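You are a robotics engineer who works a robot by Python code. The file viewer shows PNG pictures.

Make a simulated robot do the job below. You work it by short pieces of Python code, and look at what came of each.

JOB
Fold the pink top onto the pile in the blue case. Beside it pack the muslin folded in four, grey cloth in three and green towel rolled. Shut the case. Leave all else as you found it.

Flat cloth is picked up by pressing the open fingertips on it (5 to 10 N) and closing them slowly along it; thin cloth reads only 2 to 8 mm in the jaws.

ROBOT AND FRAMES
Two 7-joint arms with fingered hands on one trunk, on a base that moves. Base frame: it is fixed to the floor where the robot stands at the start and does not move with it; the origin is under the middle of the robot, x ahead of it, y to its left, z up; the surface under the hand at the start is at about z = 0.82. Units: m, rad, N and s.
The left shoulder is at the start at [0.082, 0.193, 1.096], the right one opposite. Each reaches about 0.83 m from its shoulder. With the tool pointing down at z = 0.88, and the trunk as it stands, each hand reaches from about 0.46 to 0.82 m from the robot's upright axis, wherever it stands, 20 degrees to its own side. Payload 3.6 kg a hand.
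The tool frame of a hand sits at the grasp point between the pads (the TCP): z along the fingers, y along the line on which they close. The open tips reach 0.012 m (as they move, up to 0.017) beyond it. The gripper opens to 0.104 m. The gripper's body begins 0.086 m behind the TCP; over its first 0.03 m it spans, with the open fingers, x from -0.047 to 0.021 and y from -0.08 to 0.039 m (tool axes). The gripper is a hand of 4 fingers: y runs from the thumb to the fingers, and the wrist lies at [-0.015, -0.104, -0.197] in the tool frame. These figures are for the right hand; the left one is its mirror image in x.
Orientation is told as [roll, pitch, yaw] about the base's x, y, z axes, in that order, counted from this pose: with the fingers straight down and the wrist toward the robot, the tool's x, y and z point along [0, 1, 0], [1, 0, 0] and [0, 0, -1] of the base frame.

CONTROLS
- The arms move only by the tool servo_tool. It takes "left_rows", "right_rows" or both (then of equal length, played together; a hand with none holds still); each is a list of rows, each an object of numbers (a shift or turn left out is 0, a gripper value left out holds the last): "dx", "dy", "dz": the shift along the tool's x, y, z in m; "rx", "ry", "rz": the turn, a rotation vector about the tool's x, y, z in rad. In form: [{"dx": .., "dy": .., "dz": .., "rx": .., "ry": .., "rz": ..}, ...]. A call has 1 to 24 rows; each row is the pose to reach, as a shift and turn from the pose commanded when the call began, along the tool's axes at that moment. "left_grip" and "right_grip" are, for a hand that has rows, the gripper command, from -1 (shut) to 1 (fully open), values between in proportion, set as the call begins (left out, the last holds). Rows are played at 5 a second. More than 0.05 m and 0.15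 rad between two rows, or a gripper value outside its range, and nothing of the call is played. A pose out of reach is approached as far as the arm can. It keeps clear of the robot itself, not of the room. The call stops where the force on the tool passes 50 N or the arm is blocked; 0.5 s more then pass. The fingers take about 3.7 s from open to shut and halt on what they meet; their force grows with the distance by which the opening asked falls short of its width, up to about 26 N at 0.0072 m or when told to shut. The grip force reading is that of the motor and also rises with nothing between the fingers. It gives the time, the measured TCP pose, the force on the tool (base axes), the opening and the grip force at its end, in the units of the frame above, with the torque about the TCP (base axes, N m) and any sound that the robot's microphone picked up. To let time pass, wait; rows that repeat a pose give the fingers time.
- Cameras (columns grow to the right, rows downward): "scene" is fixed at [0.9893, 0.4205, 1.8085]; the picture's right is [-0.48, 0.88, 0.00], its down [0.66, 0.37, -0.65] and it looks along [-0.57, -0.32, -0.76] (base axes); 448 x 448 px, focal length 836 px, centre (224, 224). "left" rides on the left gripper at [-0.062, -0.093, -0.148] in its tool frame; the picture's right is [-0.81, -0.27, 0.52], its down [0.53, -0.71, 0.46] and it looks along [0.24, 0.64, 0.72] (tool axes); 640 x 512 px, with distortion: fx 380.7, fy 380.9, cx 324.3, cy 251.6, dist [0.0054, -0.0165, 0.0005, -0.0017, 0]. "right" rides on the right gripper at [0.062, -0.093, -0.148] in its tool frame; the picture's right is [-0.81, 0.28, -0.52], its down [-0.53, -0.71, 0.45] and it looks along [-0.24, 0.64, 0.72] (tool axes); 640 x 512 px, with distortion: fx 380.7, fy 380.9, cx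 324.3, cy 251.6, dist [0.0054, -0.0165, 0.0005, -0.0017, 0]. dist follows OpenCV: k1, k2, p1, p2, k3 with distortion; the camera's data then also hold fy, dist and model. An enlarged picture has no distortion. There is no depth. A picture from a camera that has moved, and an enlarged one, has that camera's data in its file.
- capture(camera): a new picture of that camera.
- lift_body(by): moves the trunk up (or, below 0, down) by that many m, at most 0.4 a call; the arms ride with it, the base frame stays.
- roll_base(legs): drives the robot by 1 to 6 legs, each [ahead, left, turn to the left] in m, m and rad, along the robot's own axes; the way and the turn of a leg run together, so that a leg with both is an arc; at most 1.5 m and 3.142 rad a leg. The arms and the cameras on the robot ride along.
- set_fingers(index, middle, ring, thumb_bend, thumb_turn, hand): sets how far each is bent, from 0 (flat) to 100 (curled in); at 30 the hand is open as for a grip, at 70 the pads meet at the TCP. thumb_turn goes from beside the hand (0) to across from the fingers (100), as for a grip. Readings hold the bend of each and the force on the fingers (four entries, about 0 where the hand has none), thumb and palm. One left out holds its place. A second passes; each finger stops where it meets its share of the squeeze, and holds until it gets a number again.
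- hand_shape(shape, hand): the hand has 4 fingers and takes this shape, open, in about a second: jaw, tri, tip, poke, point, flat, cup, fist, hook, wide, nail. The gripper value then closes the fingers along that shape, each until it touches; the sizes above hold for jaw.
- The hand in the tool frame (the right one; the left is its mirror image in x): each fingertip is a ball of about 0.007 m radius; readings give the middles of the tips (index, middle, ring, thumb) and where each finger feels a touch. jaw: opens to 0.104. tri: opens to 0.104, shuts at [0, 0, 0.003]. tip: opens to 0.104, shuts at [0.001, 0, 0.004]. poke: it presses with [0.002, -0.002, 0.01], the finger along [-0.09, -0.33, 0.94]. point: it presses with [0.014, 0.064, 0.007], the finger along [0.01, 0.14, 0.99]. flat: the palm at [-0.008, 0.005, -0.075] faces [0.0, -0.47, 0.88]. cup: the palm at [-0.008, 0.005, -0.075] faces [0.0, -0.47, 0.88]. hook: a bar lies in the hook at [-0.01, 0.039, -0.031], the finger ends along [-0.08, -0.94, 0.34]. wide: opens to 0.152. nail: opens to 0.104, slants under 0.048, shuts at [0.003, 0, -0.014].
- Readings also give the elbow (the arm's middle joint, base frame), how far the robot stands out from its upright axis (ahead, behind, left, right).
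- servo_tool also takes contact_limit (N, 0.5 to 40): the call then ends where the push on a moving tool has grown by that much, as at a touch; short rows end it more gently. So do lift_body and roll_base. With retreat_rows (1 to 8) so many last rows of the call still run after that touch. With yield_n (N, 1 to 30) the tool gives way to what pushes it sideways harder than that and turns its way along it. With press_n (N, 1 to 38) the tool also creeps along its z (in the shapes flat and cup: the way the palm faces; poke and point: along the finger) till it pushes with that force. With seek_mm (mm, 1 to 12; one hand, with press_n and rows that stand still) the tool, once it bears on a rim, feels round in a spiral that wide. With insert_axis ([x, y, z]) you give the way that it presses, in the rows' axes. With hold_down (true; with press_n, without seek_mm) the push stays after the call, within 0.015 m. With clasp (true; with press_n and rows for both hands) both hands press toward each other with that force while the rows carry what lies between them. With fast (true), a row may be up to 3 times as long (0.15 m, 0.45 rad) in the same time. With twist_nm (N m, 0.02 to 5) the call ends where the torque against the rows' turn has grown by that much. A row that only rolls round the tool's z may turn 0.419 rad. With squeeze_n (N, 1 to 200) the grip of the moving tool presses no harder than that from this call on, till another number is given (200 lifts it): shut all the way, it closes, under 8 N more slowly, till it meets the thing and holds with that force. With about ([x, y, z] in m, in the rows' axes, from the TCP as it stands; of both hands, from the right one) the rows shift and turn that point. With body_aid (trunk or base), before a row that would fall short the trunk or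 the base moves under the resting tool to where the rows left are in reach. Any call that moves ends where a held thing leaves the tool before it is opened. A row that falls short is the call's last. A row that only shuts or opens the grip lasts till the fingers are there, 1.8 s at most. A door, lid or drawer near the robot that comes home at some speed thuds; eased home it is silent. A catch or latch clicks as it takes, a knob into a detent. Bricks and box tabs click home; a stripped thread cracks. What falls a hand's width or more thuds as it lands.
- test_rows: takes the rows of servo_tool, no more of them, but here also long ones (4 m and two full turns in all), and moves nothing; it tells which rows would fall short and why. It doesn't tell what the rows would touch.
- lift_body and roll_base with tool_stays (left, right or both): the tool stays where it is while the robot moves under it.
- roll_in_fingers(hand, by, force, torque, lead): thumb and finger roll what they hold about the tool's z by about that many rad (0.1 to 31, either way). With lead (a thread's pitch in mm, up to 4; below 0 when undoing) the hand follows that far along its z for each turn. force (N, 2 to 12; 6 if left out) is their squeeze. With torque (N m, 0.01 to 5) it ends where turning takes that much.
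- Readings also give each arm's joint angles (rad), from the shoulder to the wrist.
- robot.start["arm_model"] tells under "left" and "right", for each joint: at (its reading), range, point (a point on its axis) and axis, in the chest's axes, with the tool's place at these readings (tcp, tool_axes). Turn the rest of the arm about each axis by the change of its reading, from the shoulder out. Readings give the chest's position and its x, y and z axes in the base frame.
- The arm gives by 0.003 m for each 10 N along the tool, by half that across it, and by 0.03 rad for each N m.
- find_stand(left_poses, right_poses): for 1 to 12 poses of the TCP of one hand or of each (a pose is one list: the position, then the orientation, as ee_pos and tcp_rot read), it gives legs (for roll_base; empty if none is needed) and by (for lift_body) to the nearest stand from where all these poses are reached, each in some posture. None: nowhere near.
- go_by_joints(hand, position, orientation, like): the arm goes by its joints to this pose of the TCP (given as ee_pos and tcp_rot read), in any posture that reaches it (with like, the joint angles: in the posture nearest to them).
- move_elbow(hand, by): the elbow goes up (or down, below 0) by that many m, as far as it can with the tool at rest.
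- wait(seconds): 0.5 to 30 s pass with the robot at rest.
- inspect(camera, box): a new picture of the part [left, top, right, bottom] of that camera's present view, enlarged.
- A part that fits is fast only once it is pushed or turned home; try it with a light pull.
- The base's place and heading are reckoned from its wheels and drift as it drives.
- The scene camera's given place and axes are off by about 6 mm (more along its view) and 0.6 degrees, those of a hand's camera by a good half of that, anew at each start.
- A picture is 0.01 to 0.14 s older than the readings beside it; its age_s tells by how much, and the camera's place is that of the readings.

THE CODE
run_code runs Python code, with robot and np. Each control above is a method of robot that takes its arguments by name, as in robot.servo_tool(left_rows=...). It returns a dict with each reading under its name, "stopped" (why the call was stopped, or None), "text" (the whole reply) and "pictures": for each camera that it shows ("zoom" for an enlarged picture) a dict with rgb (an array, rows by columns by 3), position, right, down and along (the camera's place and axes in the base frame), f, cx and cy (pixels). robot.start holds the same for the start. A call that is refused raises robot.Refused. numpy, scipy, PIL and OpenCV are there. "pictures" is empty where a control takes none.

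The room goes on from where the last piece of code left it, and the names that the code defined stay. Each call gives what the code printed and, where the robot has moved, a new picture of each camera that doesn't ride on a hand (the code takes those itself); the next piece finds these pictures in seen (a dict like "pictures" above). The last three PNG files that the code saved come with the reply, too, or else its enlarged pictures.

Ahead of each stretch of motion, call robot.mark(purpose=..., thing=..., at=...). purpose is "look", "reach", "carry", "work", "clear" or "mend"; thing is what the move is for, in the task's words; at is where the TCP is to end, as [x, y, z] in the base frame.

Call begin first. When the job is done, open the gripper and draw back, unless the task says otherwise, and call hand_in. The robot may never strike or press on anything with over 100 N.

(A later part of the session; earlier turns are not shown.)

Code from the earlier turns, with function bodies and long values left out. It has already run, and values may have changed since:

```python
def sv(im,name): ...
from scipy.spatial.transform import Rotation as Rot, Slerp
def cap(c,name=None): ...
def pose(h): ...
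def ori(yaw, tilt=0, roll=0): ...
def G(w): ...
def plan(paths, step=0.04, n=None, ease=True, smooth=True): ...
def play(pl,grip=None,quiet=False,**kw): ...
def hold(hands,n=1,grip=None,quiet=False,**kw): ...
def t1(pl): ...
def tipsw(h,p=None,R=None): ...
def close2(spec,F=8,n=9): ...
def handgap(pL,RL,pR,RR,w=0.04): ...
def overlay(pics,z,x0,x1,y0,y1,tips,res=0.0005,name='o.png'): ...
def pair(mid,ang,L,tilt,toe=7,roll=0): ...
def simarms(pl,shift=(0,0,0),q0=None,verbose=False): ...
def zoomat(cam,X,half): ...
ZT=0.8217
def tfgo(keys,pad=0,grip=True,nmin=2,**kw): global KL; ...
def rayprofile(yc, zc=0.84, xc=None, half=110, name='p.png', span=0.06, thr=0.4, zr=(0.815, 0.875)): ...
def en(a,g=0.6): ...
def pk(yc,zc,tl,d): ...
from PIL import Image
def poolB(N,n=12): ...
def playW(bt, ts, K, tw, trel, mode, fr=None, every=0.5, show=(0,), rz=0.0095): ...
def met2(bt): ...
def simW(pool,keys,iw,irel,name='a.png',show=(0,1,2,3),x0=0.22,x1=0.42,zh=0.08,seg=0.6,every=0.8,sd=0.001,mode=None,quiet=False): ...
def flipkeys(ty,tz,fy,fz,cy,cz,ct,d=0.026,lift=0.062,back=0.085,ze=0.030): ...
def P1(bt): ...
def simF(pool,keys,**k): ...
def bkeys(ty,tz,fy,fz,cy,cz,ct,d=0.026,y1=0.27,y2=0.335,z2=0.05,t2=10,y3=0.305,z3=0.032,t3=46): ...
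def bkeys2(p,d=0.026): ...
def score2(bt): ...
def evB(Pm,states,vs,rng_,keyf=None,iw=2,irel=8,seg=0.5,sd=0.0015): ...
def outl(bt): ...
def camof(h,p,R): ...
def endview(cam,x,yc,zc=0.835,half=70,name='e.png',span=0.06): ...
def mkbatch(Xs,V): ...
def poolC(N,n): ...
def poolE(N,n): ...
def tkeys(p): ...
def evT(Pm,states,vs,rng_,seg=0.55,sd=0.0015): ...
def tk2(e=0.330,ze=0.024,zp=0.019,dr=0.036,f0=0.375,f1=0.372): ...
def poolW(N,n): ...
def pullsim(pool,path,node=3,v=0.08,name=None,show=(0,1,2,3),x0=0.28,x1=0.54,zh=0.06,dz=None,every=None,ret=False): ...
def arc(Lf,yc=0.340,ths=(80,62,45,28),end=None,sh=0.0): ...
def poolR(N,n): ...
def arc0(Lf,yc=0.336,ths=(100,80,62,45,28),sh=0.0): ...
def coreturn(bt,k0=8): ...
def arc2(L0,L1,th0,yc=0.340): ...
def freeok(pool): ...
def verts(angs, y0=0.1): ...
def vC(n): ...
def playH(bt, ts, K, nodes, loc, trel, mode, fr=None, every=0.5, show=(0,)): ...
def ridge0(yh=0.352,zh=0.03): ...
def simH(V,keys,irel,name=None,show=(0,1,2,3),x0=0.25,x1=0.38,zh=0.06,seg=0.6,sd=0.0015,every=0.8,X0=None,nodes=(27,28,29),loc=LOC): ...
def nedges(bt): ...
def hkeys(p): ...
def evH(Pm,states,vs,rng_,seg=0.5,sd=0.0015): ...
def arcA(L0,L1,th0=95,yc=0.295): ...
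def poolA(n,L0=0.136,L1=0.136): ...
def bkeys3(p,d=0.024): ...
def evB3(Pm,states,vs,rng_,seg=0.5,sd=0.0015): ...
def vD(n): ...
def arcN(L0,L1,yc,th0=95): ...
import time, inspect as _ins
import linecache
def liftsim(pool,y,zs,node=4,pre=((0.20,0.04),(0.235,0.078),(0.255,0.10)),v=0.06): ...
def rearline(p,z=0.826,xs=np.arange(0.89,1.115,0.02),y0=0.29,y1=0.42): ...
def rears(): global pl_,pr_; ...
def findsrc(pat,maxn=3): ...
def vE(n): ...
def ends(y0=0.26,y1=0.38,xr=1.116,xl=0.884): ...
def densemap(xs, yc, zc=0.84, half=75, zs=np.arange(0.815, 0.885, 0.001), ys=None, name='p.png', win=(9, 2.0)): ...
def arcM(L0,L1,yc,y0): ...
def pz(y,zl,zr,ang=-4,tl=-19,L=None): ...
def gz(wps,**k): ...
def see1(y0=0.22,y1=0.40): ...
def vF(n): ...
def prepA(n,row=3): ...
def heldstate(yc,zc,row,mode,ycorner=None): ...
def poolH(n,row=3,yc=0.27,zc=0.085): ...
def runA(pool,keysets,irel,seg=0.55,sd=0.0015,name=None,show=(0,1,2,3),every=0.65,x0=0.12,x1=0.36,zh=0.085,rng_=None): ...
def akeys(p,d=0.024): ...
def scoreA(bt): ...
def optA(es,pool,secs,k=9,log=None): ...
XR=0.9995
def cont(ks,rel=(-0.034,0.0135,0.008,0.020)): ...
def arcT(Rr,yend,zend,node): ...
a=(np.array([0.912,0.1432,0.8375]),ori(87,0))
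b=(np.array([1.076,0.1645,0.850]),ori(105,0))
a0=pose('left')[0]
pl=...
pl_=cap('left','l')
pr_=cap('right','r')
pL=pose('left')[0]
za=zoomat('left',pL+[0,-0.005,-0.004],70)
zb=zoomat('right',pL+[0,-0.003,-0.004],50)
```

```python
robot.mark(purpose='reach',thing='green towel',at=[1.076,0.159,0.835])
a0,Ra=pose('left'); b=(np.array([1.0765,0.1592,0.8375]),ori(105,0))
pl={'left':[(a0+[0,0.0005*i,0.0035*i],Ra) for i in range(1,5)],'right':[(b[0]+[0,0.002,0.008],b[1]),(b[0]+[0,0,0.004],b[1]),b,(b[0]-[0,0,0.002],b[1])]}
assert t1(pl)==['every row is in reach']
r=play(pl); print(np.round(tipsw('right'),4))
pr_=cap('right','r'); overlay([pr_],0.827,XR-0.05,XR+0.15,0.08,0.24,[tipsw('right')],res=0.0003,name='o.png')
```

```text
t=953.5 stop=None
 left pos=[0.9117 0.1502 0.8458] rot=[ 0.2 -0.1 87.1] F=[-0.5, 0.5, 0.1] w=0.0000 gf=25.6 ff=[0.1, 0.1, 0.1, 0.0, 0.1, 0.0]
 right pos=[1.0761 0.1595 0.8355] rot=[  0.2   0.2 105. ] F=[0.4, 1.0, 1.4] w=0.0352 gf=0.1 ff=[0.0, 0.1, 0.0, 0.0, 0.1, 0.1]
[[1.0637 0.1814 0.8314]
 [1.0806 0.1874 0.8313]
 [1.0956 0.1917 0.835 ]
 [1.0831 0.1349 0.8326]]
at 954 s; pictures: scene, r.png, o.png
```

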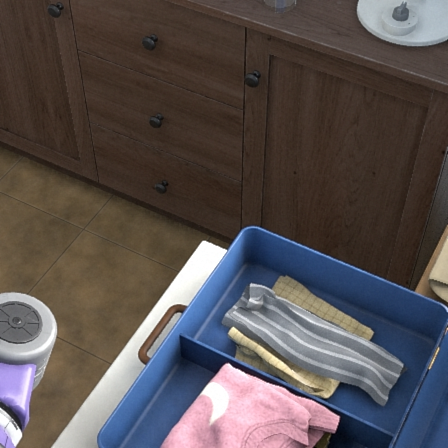

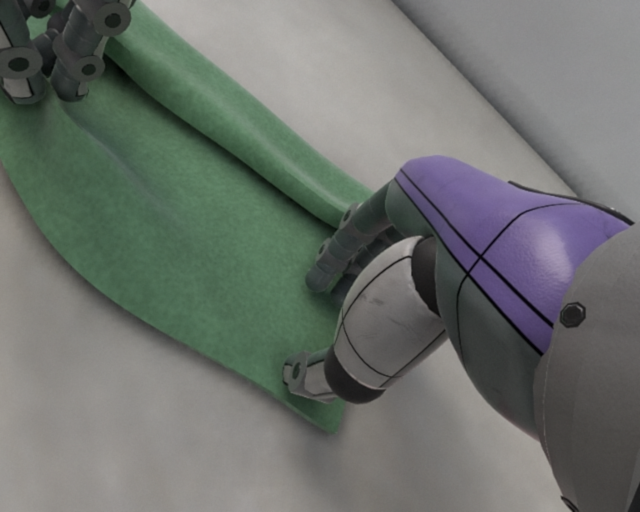

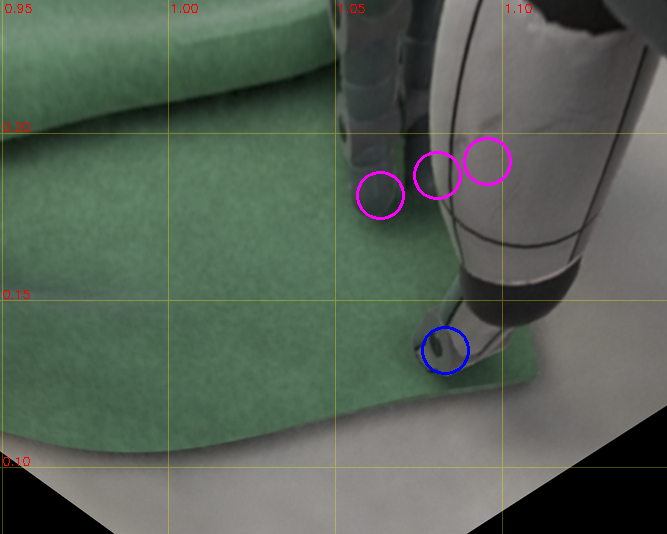

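```python
r=hold(['right'],n=4,press_n=7.5,quiet=True)
r=close2({'right':0.0},F=7.5,n=10); print(np.round(tipsw('right'),4))
pl_=cap('left','l'); pr_=cap('right','r'); sv(np.hstack([en(pl_['rgb'],0.8),en(pr_['rgb'],0.8)]),'raw.png')
overlay([pl_,pr_],0.832,XR-0.16,XR+0.16,0.08,0.30,[tipsw('left'),tipsw('right')],res=0.0005,name='o.png'); print(pose('left')[0],pose('right')[0])
```

```text
t=958.8 stop=None
 right pos=[1.0761 0.1595 0.8344] rot=[  0.2   0.1 105.1] F=[0.1, 1.2, 6.8] w=0.0000 gf=25.5 ff=[0.0, 0.1, 0.0, 0.0, 0.1, 0.0]
[[1.0695 0.1622 0.8305]
 [1.0839 0.1649 0.8303]
 [1.1039 0.1674 0.8342]
 [1.0792 0.15   0.8314]]
[0.9118 0.1503 0.8459] [1.0761 0.1595 0.8344]
at 959 s; pictures: scene, r.png, raw.png, o.png
```

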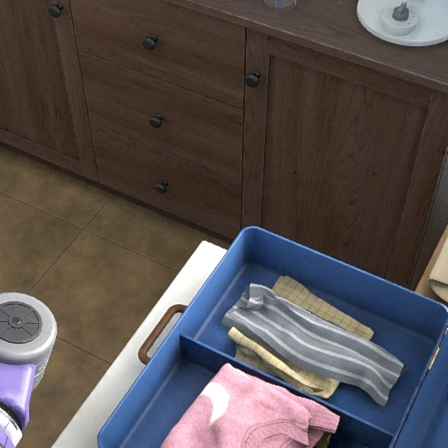

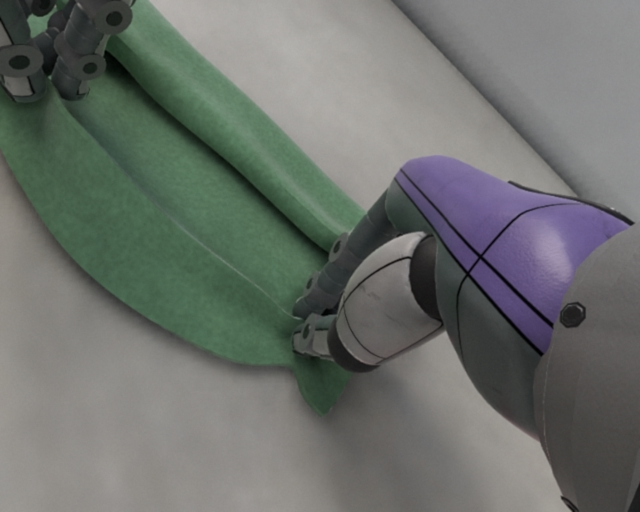

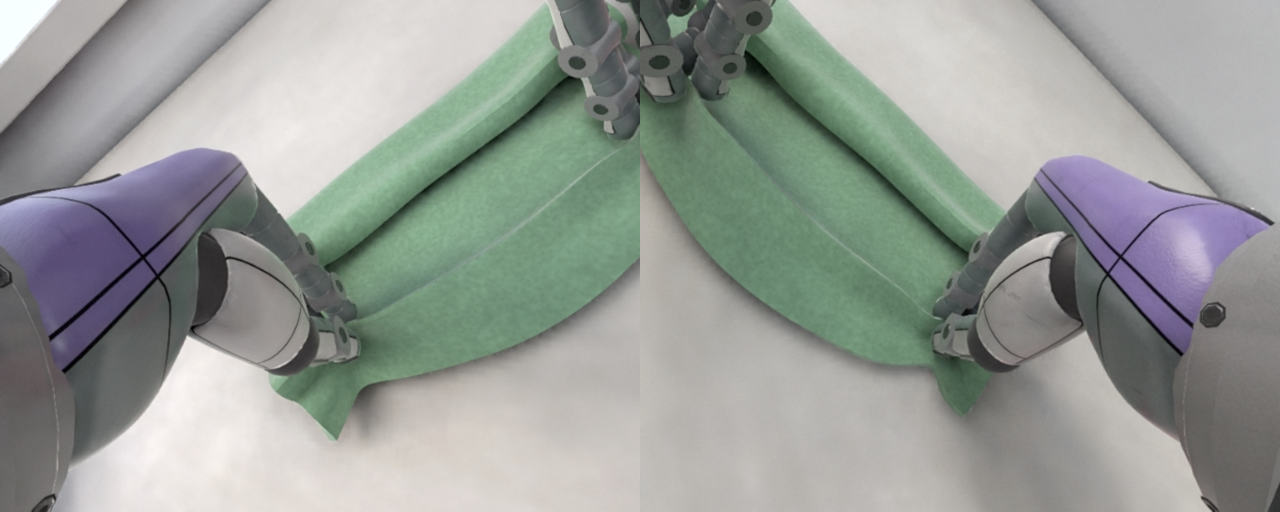

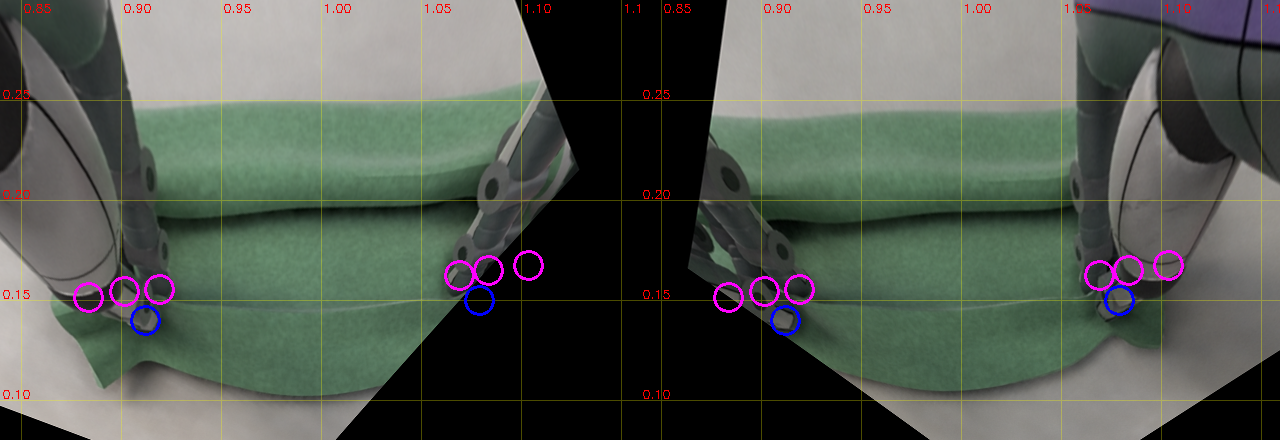

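```python
robot.mark(purpose='work',thing='green towel',at=[0.91,0.228,0.868])
XR=0.9935; LH=LR=0.165; ANG=3.0; TOE=9
KL=pk(0.156,0.014,0,0.0152)
a1,b1=pair([XR,0.159,0.850],ANG,LH,0,TOE); pl=plan({'left':[a1],'right':[b1]},n=2); assert t1(pl)==['every row is in reach']; r=play(pl,quiet=True)
KL=pk(0.159,0.0245,-3,0.0152)
r=tfgo([pk(0.167,0.037,-4,0.0152),pk(0.182,0.048,-6,0.0152),pk(0.203,0.0515,-9,0.0152)],grip=False,pad=0)
time.sleep(0.4)
pl_=cap('left','l'); pr_=cap('right','r'); sv(np.hstack([en(pl_['rgb'],0.7),en(pr_['rgb'],0.7)]),'raw.png')
overlay([pl_,pr_],0.838,XR-0.16,XR+0.16,0.13,0.30,[],res=0.0005,name='o.png')
pts=rayprofile(0.205,0.85,1.0,half=130,span=0.05,name='p.png',thr=0.45)
```

```text
t=961.5 stop=None
  left [0.1888 0.0527 0.2034 0.0501] tilt -5 F [0.0, 0.0, 0.1] w 0.0000 gf 25.8
  right [0.1979 0.0536 0.211  0.0515] tilt -5 F [0.1, 0.4, 0.3] w 0.0000 gf 25.8
at 962 s; pictures: scene, raw.png, o.png, p.png
```

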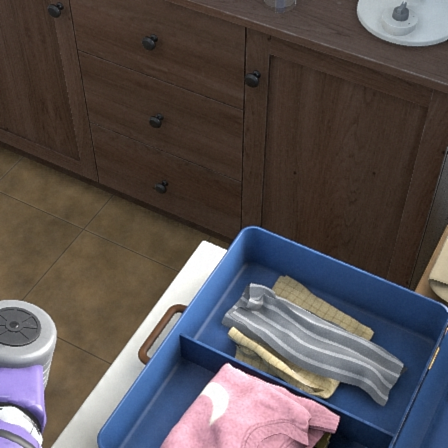

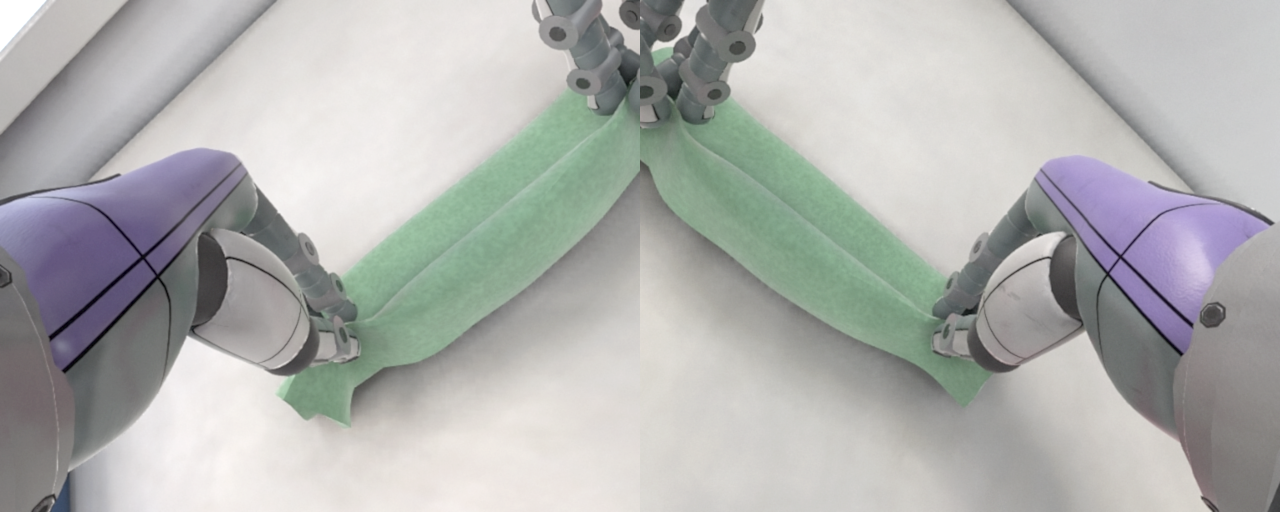

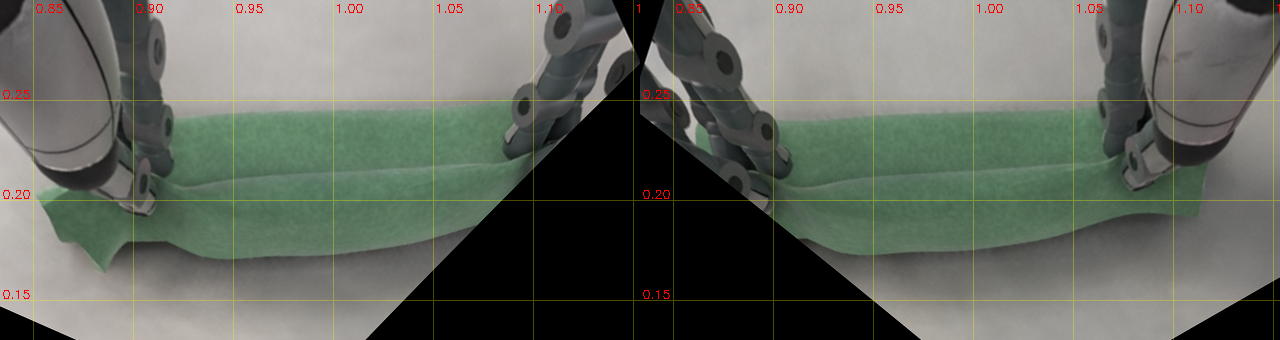

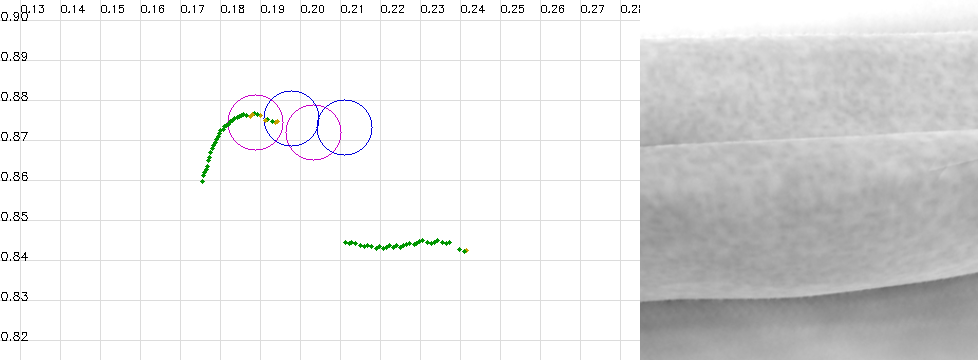

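```python
r=tfgo([pk(0.220,0.048,-12,0.0152),pk(0.236,0.0425,-14,0.0152)],grip=False,pad=0)
time.sleep(0.4)
pl_=cap('left','l'); pr_=cap('right','r'); sv(np.hstack([en(pl_['rgb'],0.7),en(pr_['rgb'],0.7)]),'raw.png')
overlay([pl_,pr_],0.845,XR-0.16,XR+0.16,0.15,0.30,[],res=0.0005,name='o.png')
pts=rayprofile(0.22,0.85,1.0,half=130,span=0.05,name='p.png',thr=0.45)
```

```text
t=962.7 stop=None
  left [0.2217 0.044  0.236  0.0401] tilt -10 F [-0.1, -0.2, 0.2] w 0.0000 gf 25.5
  right [0.2317 0.0446 0.2445 0.0413] tilt -10 F [0.1, 0.9, 0.3] w 0.0000 gf 26.5
at 963 s; pictures: scene, raw.png, o.png, p.png
```

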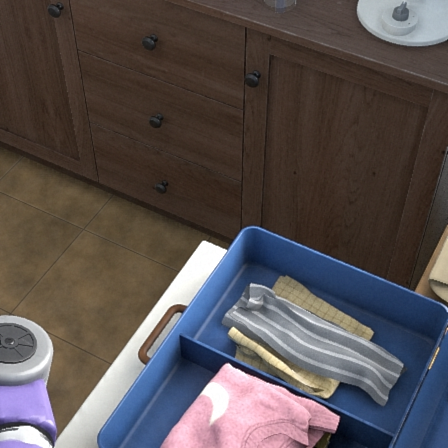

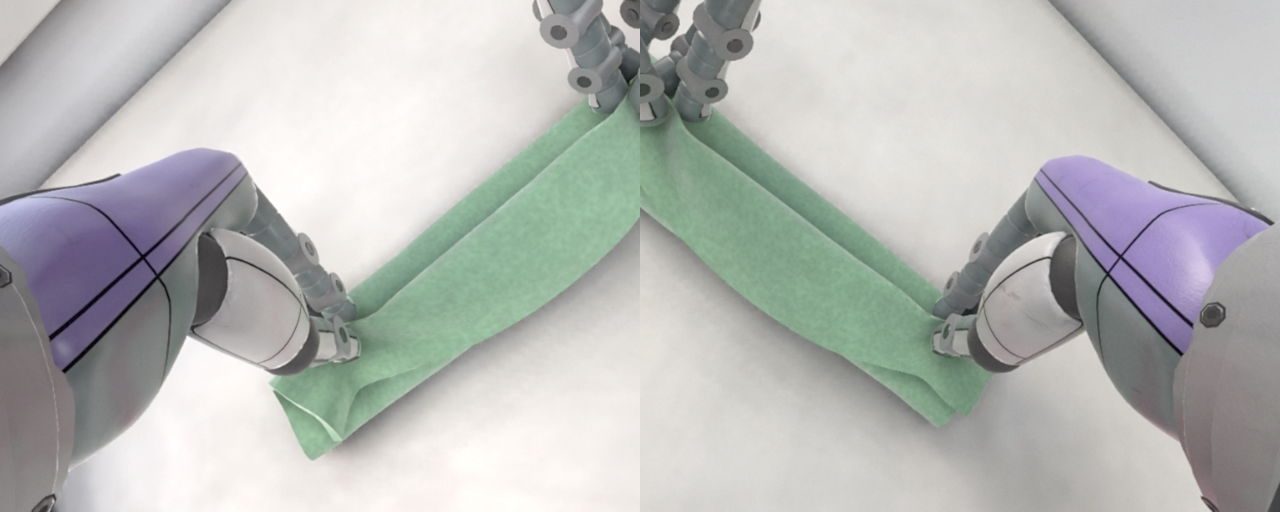

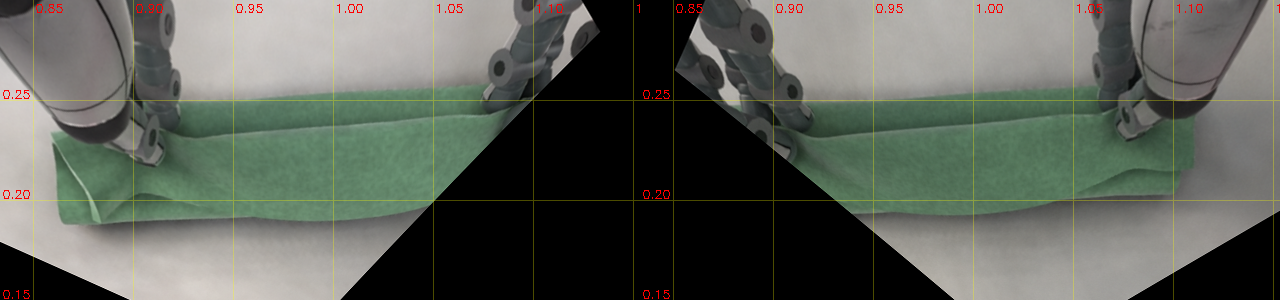

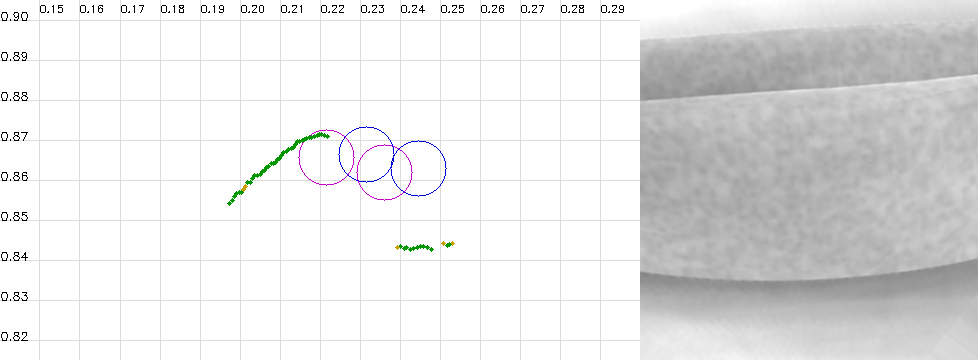

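```python
r=tfgo([(0.238,0.0415,0.283,0.040)],pad=0,nmin=5)
pl_=cap('left','l'); pr_=cap('right','r'); sv(np.hstack([en(pl_['rgb'],0.7),en(pr_['rgb'],0.7)]),'raw1.png')
r=tfgo([(0.262,0.038,0.307,0.038),(0.276,0.034,0.321,0.036)],grip=False,pad=0,nmin=2)
time.sleep(0.4)
pl_=cap('left','l'); pr_=cap('right','r'); sv(np.hstack([en(pl_['rgb'],0.7),en(pr_['rgb'],0.7)]),'raw.png'); sv(np.array(Image.open('raw1.png')),'raw2.png')
pts=rayprofile(0.24,0.85,1.0,half=130,span=0.05,name='p.png',thr=0.45)
```

```text
t=964.3 stop=None
  left [0.2326 0.0413 0.2769 0.0398] tilt -1 F [-0.2, 0.2, 0.3] w 0.0308 gf 0.1
  right [0.2429 0.0418 0.2862 0.0395] tilt -1 F [0.3, 0.8, 0.5] w 0.0310 gf 0.1
t=965.8 stop=None
  left [0.2722 0.0342 0.3165 0.0362] tilt 4 F [-0.3, 0.1, 0.2] w 0.0308 gf 0.1
  right [0.2814 0.035  0.3248 0.0365] tilt 4 F [0.6, 0.8, 0.8] w 0.0310 gf 0.0
at 966 s; pictures: scene, raw.png, raw2.png, p.png
```

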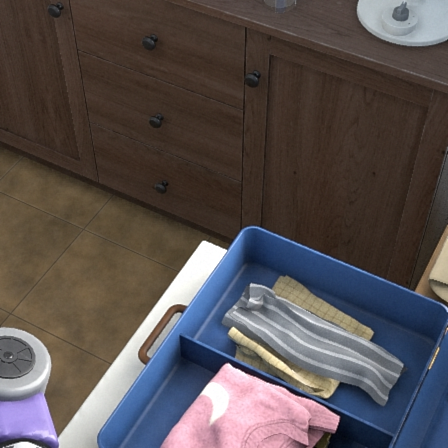

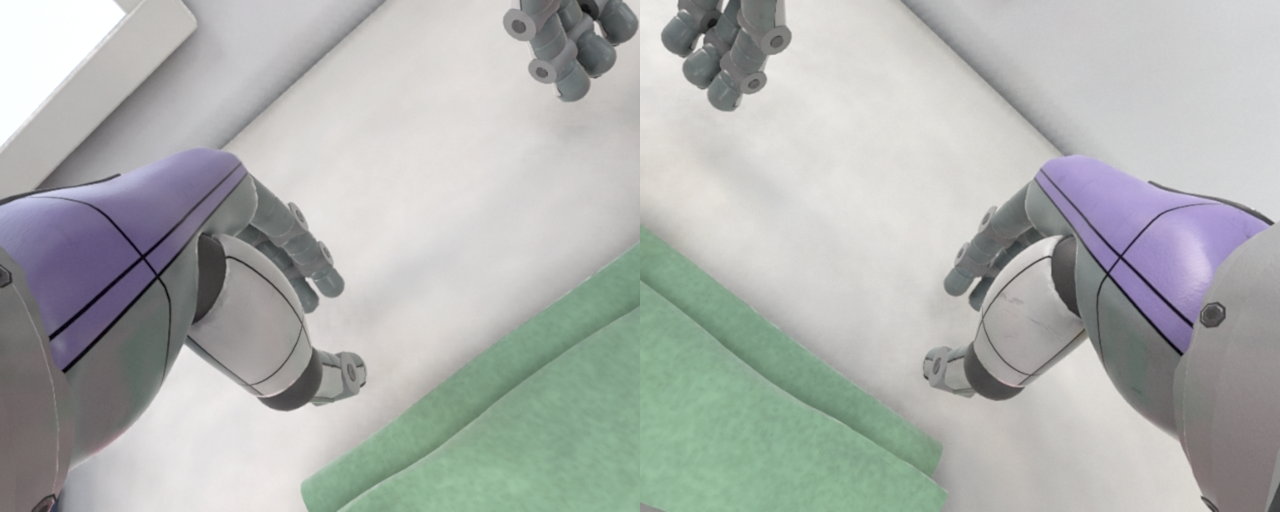

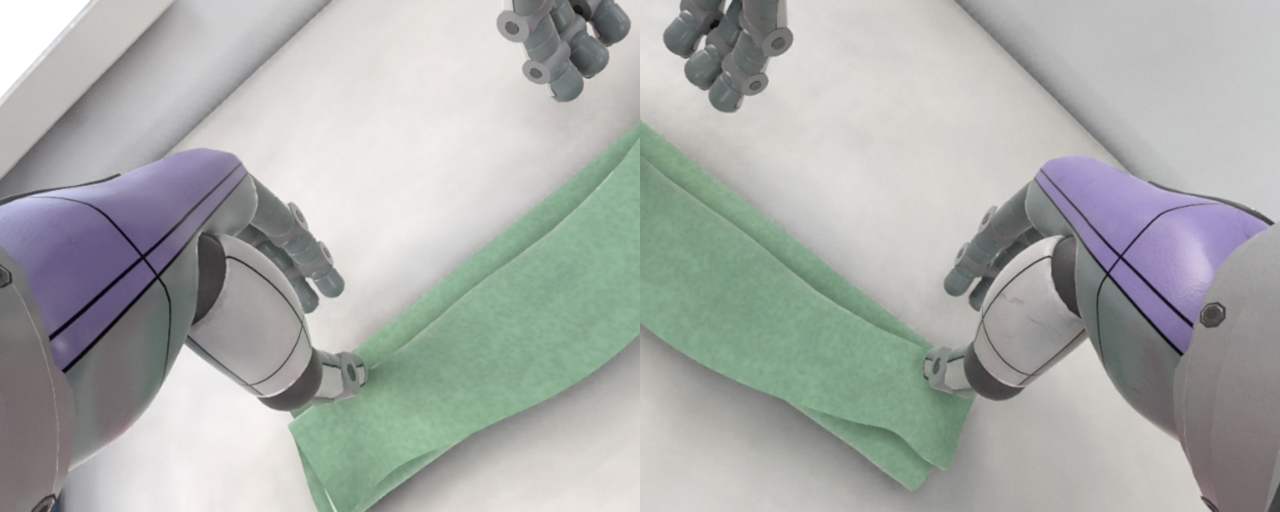

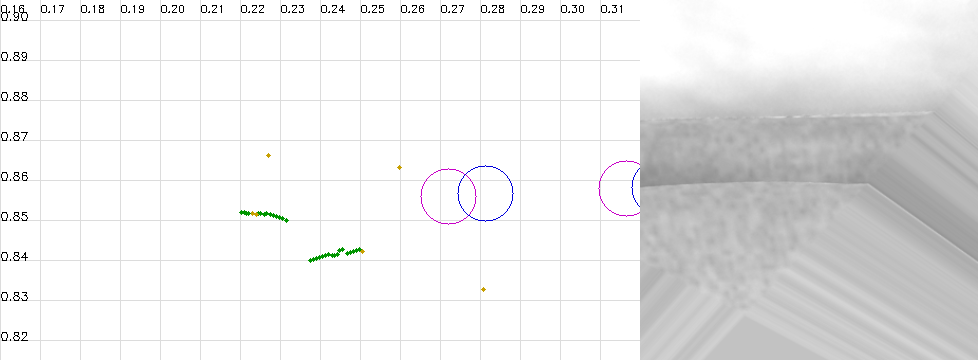

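```python
robot.mark(purpose='reach',thing='green towel',at=[0.91,0.195,0.875])
r=tfgo([(0.266,0.052,0.311,0.054),(0.215,0.058,0.260,0.060),(0.170,0.050,0.215,0.056)],grip=False,pad=0,nmin=2)
time.sleep(0.4)
pl_=cap('left','l'); pr_=cap('right','r'); sv(np.hstack([en(pl_['rgb'],0.7),en(pr_['rgb'],0.7)]),'raw.png')
overlay([pl_,pr_],0.850,XR-0.16,XR+0.16,0.15,0.30,[],res=0.0005,name='o.png')
pts=rayprofile(0.215,0.845,0.995,half=130,span=0.05,name='p.png',thr=0.45)
```

```text
t=968.7 stop=None
  left [0.165  0.0508 0.209  0.0567] tilt 9 F [-0.4, 0.1, 0.1] w 0.0308 gf 0.1
  right [0.1749 0.0501 0.2179 0.0557] tilt 9 F [0.5, 1.2, 0.3] w 0.0310 gf 0.0
at 969 s; pictures: scene, raw.png, o.png, p.png
```

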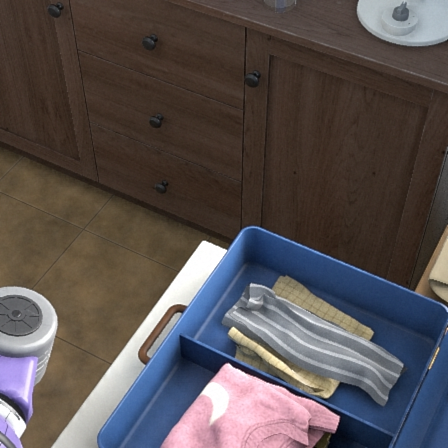

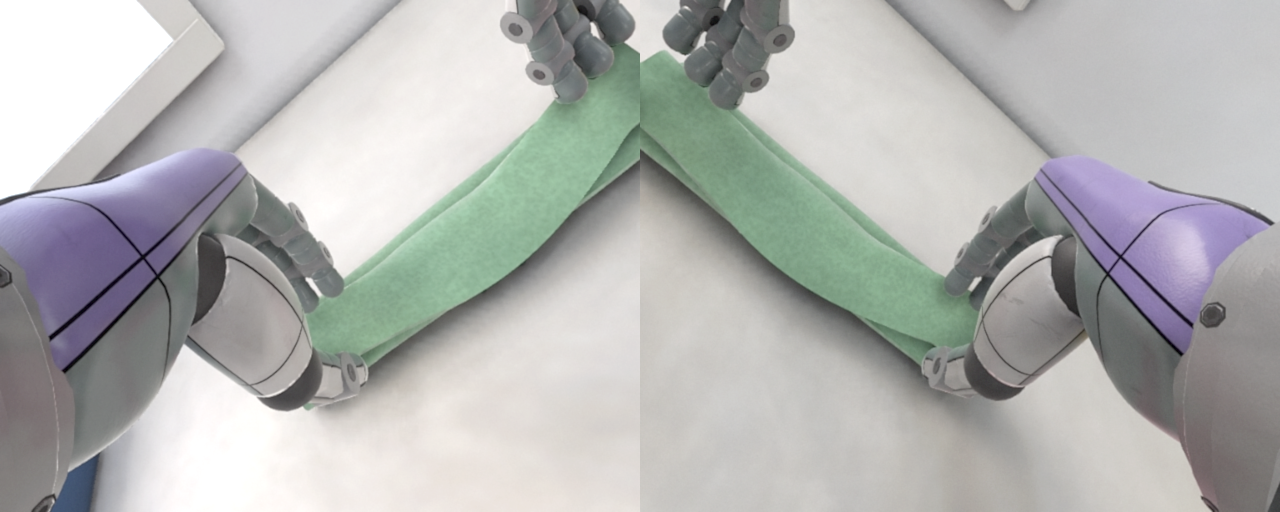

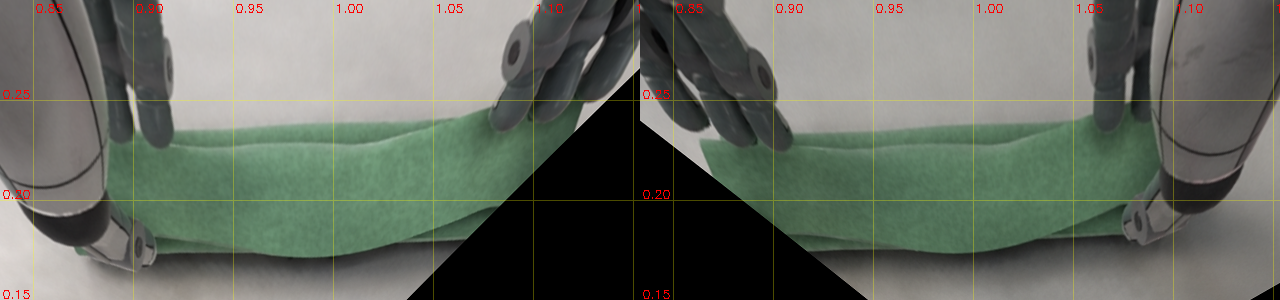

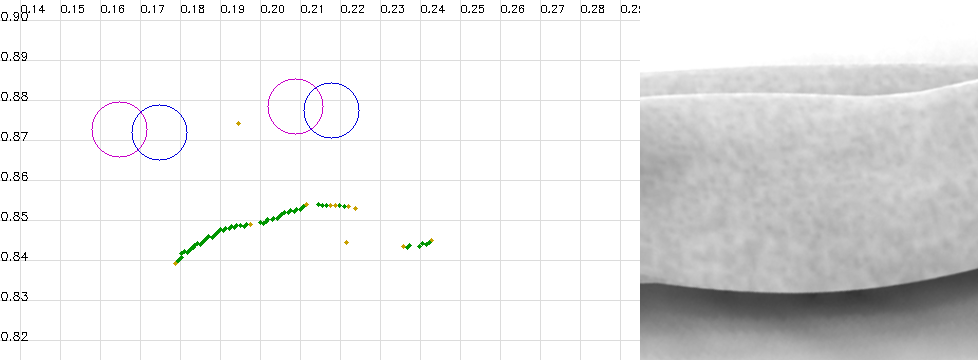

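```python
def thp(x,y,z,tl,w,yaw=92,h='right'):
    R=Rot.from_rotvec(np.array([np.cos(np.radians(yaw-90)),np.sin(np.radians(yaw-90)),0])*np.radians(tl)).as_matrix()@ori(yaw,0)
    return (np.array([x,y,z+ZT])-R@np.array([0,-(w/2+0.008),0.0023]),R)
XS=0.986; W_=0.040
Lw=(np.array([0.80,0.19,0.905]),ori(80,5))
plA=plan({'left':[(np.array([0.85,0.185,0.895]),ori(82,6)),Lw],'right':[thp(1.03,0.163,0.045,24,W_,97),thp(XS,0.158,0.022,38,W_)]},step=0.02); print(t1(plA),len(plA['left']),min(handgap(*a,*b) for a,b in zip(plA['left'],plA['right']))); q=simarms(plA)
plB={'right':[thp(XS,*k) for k in [(0.162,0.012,40,W_),(0.168,0.0085,40,W_),(0.179,0.0085,40,W_),(0.181,0.02,40,W_),(0.197,0.04,40,W_),(0.205,0.06,25,0),(0.255,0.035,0,0)]]}; simarms(plB,q0=q)
za=zoomat('left',[0.985,0.185,0.838],90); zb=zoomat('right',[0.985,0.185,0.838],90); sv(np.hstack([en(za['rgb'],0.55),en(zb['rgb'],0.55)]),'z.png')
```

```text
['every row is in reach'] 10 0.031
   left err 0.000 clear[case,tub,table] [0.078 0.503 0.126] elbow end [ 0.54 -0.1   1.04]
   right err 0.000 clear[case,tub,table] [0.322 0.078 0.054] elbow end [ 1.29 -0.07  0.92]
   right err 0.000 clear[case,tub,table] [0.317 0.088 0.053] elbow end [ 1.23 -0.01  0.98]
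at 969 s; pictures: scene, z.png
```

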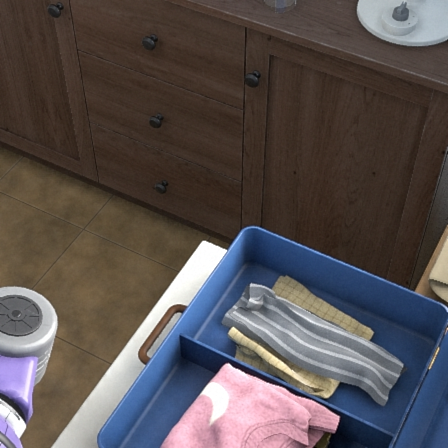

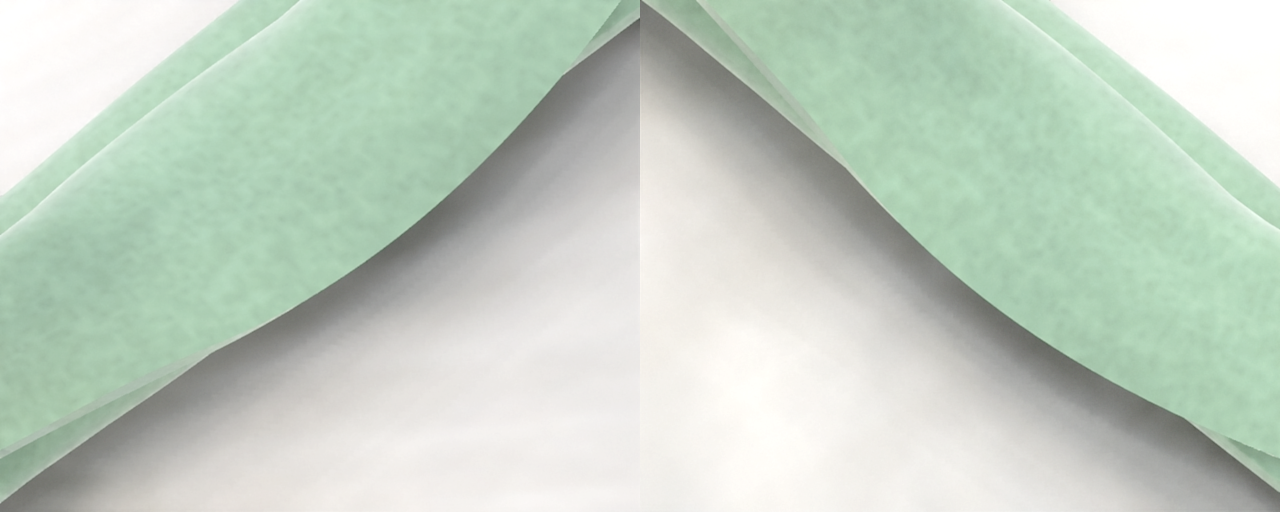

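```python
robot.mark(purpose='mend',thing='green towel',at=[0.986,0.185,0.848])
pl=plan({'left':[(np.array([0.85,0.185,0.895]),ori(82,6)),Lw,Lw],'right':[thp(1.03,0.163,0.045,24,W_,97),thp(XS,0.158,0.022,38,W_),thp(XS,0.162,0.0105,40,W_)]},step=0.02); assert t1(pl)==['every row is in reach']
r=play(pl,grip={'right':G(W_)}); print(np.round(tipsw('right'),4))
pl_=cap('left','l'); pr_=cap('right','r'); sv(np.hstack([en(pl_['rgb'],0.7),en(pr_['rgb'],0.7)]),'raw.png')
za=zoomat('left',[0.985,0.185,0.838],55); zb=zoomat('right',[0.995,0.18,0.836],90); sv(np.hstack([en(za['rgb'],0.55),en(zb['rgb'],0.55)]),'z.png')
```

```text
t=971.3 stop=None
 left pos=[0.8004 0.1904 0.9047] rot=[-0.3 -5.  80.2] F=[0.2, 0.1, 0.3] w=0.0308 gf=0.2 ff=[0.0, 0.1, 0.0, 0.1, 0.0, 0.0]
 right pos=[0.9856 0.1823 0.8519] rot=[  0.  -39.8  91.9] F=[0.0, 0.9, 0.6] w=0.0394 gf=0.1 ff=[0.0, 0.0, 0.0, 0.0, 0.0, 0.0]
[[0.9786 0.2051 0.8661]
 [0.9948 0.2053 0.866 ]
 [1.0116 0.205  0.8689]
 [0.986  0.1626 0.832 ]]
at 971 s; pictures: scene, r.png, raw.png, z.png
```

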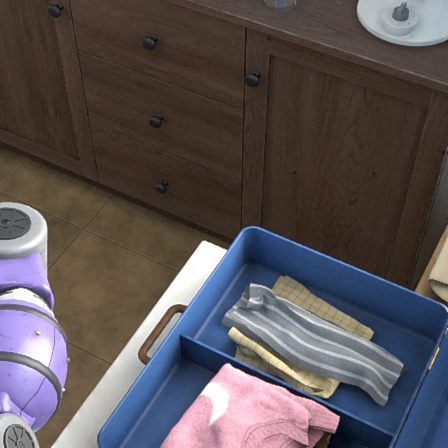

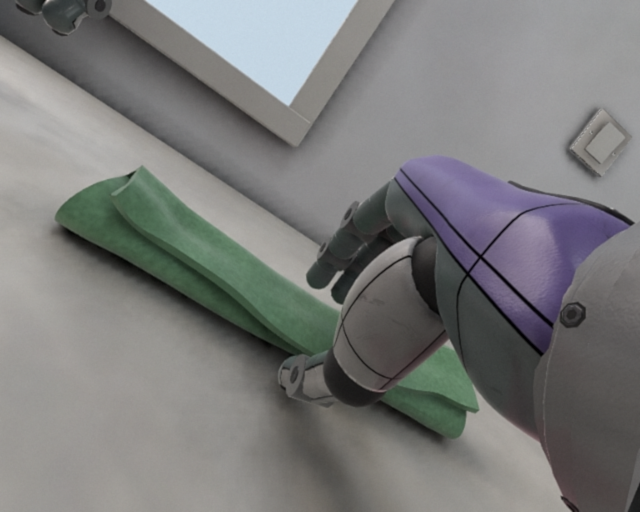

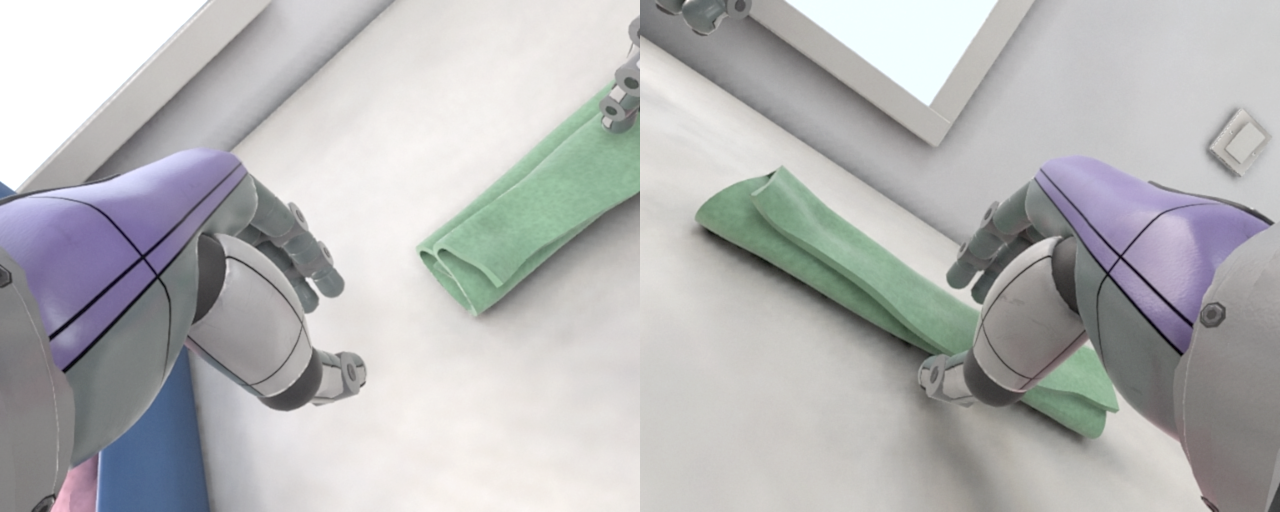

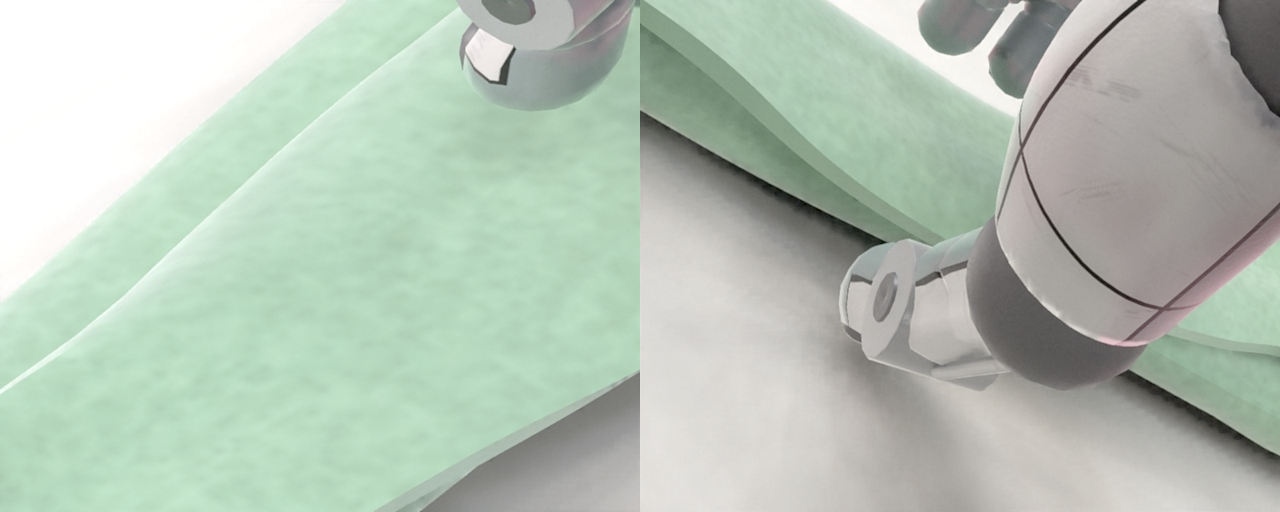

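```python
zc_=zoomat('left',[0.868,0.21,0.838],45); sv(en(zc_['rgb'],0.6),'e.png')
pl={'right':[thp(XS,*k) for k in [(0.167,0.0085,40,W_),(0.172,0.0082,40,W_),(0.177,0.0082,40,W_),(0.179,0.011,40,W_),(0.1805,0.016,40,W_),(0.182,0.022,40,W_),(0.184,0.028,40,W_)]]}; assert t1(pl)==['every row is in reach']
r=play(pl); print(np.round(tipsw('right'),4)); time.sleep(0.3)
pl_=cap('left','l'); pr_=cap('right','r'); sv(np.hstack([en(pl_['rgb'],0.7),en(pr_['rgb'],0.7)]),'raw.png')
zb=zoomat('right',[0.985,0.185,0.845],90); sv(np.hstack([en(zc_['rgb'],0.6),en(zb['rgb'],0.55)]),'z.png')
```

```text
t=973.0 stop=None
 right pos=[0.9853 0.2033 0.8692] rot=[ -0.1 -39.7  92. ] F=[0.6, 0.7, 0.7] w=0.0394 gf=0.1 ff=[0.0, 0.1, 0.0, 0.0, 0.0, 0.1]
[[0.9783 0.2261 0.8834]
 [0.9945 0.2264 0.8833]
 [1.0112 0.2261 0.8862]
 [0.9857 0.1836 0.8493]]
at 973 s; pictures: scene, r.png, raw.png, z.png
```

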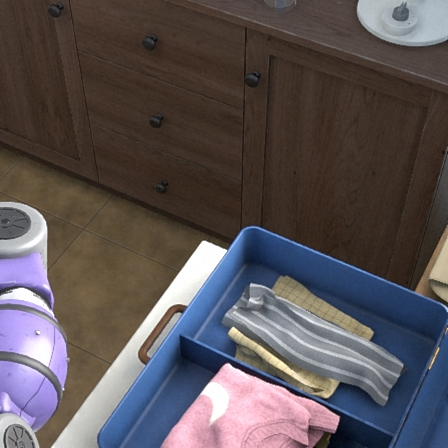

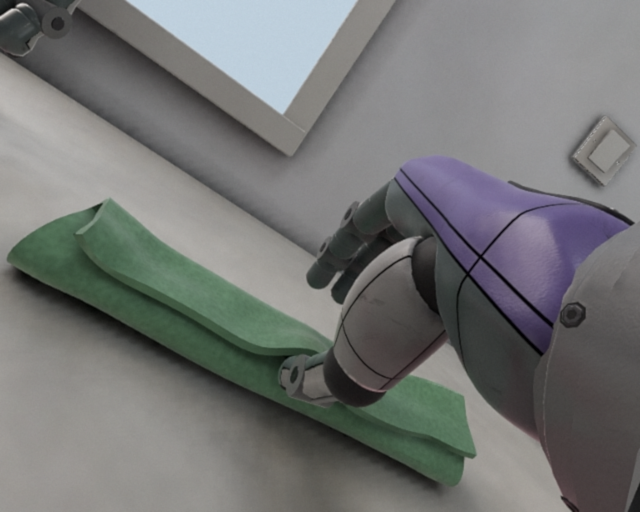

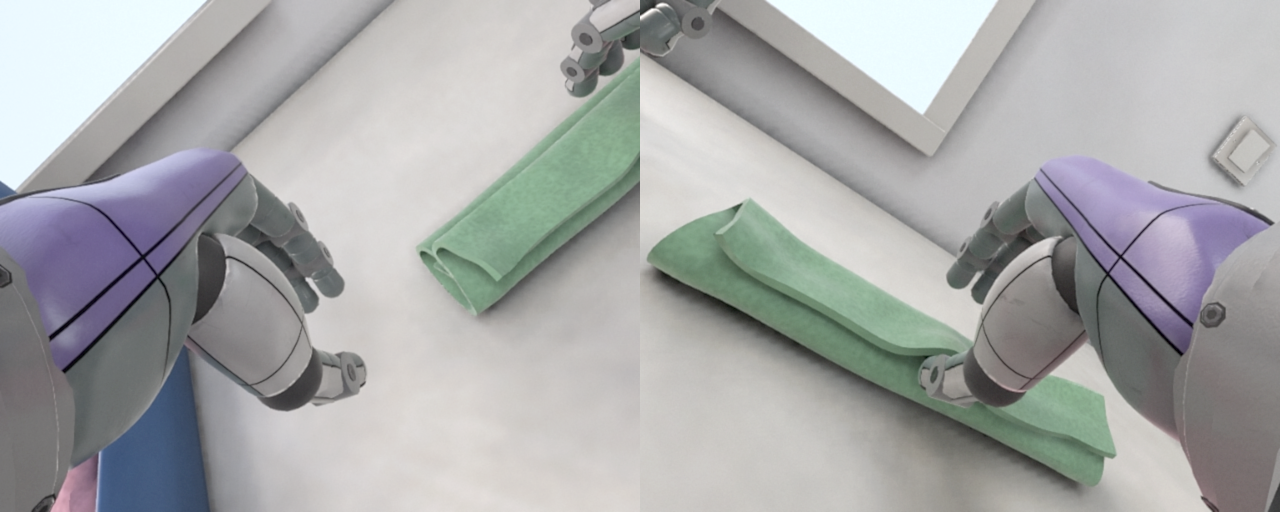

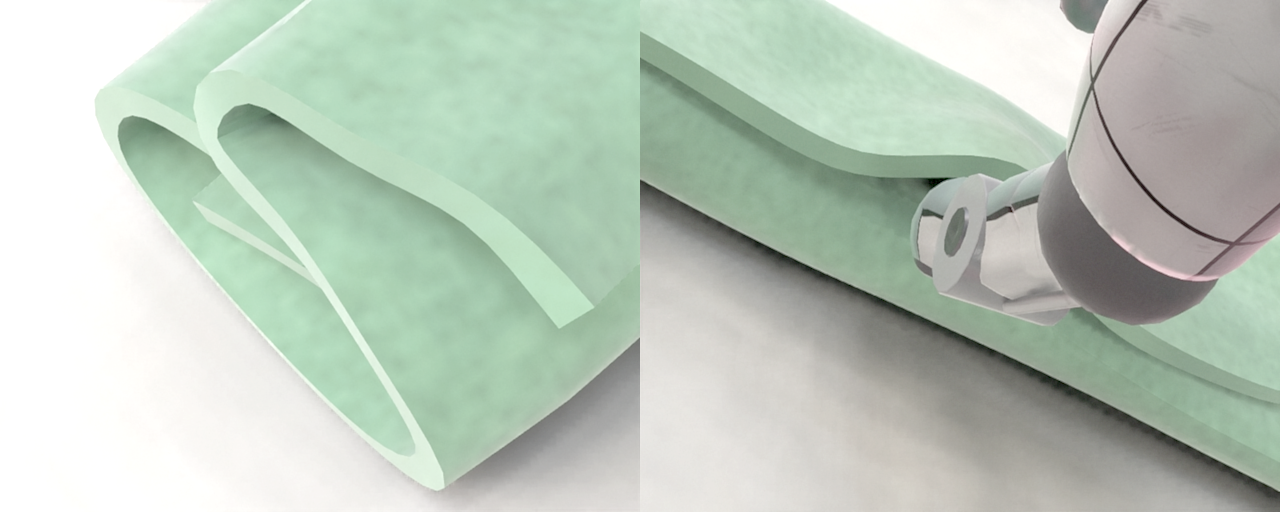

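```python
pl={'right':[thp(XS,*k) for k in [(0.188,0.032,40,W_),(0.193,0.036,40,W_),(0.199,0.039,40,W_),(0.205,0.042,40,W_),(0.210,0.045,40,W_)]]}; assert t1(pl)==['every row is in reach']
r=play(pl); print(np.round(tipsw('right'),4)); time.sleep(0.3)
pl_=cap('left','l'); pr_=cap('right','r'); sv(np.hstack([en(pl_['rgb'],0.7),en(pr_['rgb'],0.7)]),'raw.png')
za=zoomat('left',[0.94,0.215,0.85],110); zb=zoomat('right',[0.985,0.21,0.862],100); sv(np.hstack([en(za['rgb'],0.6),en(zb['rgb'],0.55)]),'z.png')
```

```text
t=974.5 stop=None
 right pos=[0.9844 0.2303 0.886 ] rot=[ -0.4 -40.4  92.2] F=[0.7, 0.9, 0.4] w=0.0394 gf=0.0 ff=[0.1, 0.0, 0.0, 0.1, 0.0, 0.0]
[[0.9774 0.2529 0.9004]
 [0.9936 0.2532 0.9004]
 [1.0103 0.2529 0.9034]
 [0.9849 0.2108 0.8659]]
at 975 s; pictures: scene, r.png, raw.png, z.png
```

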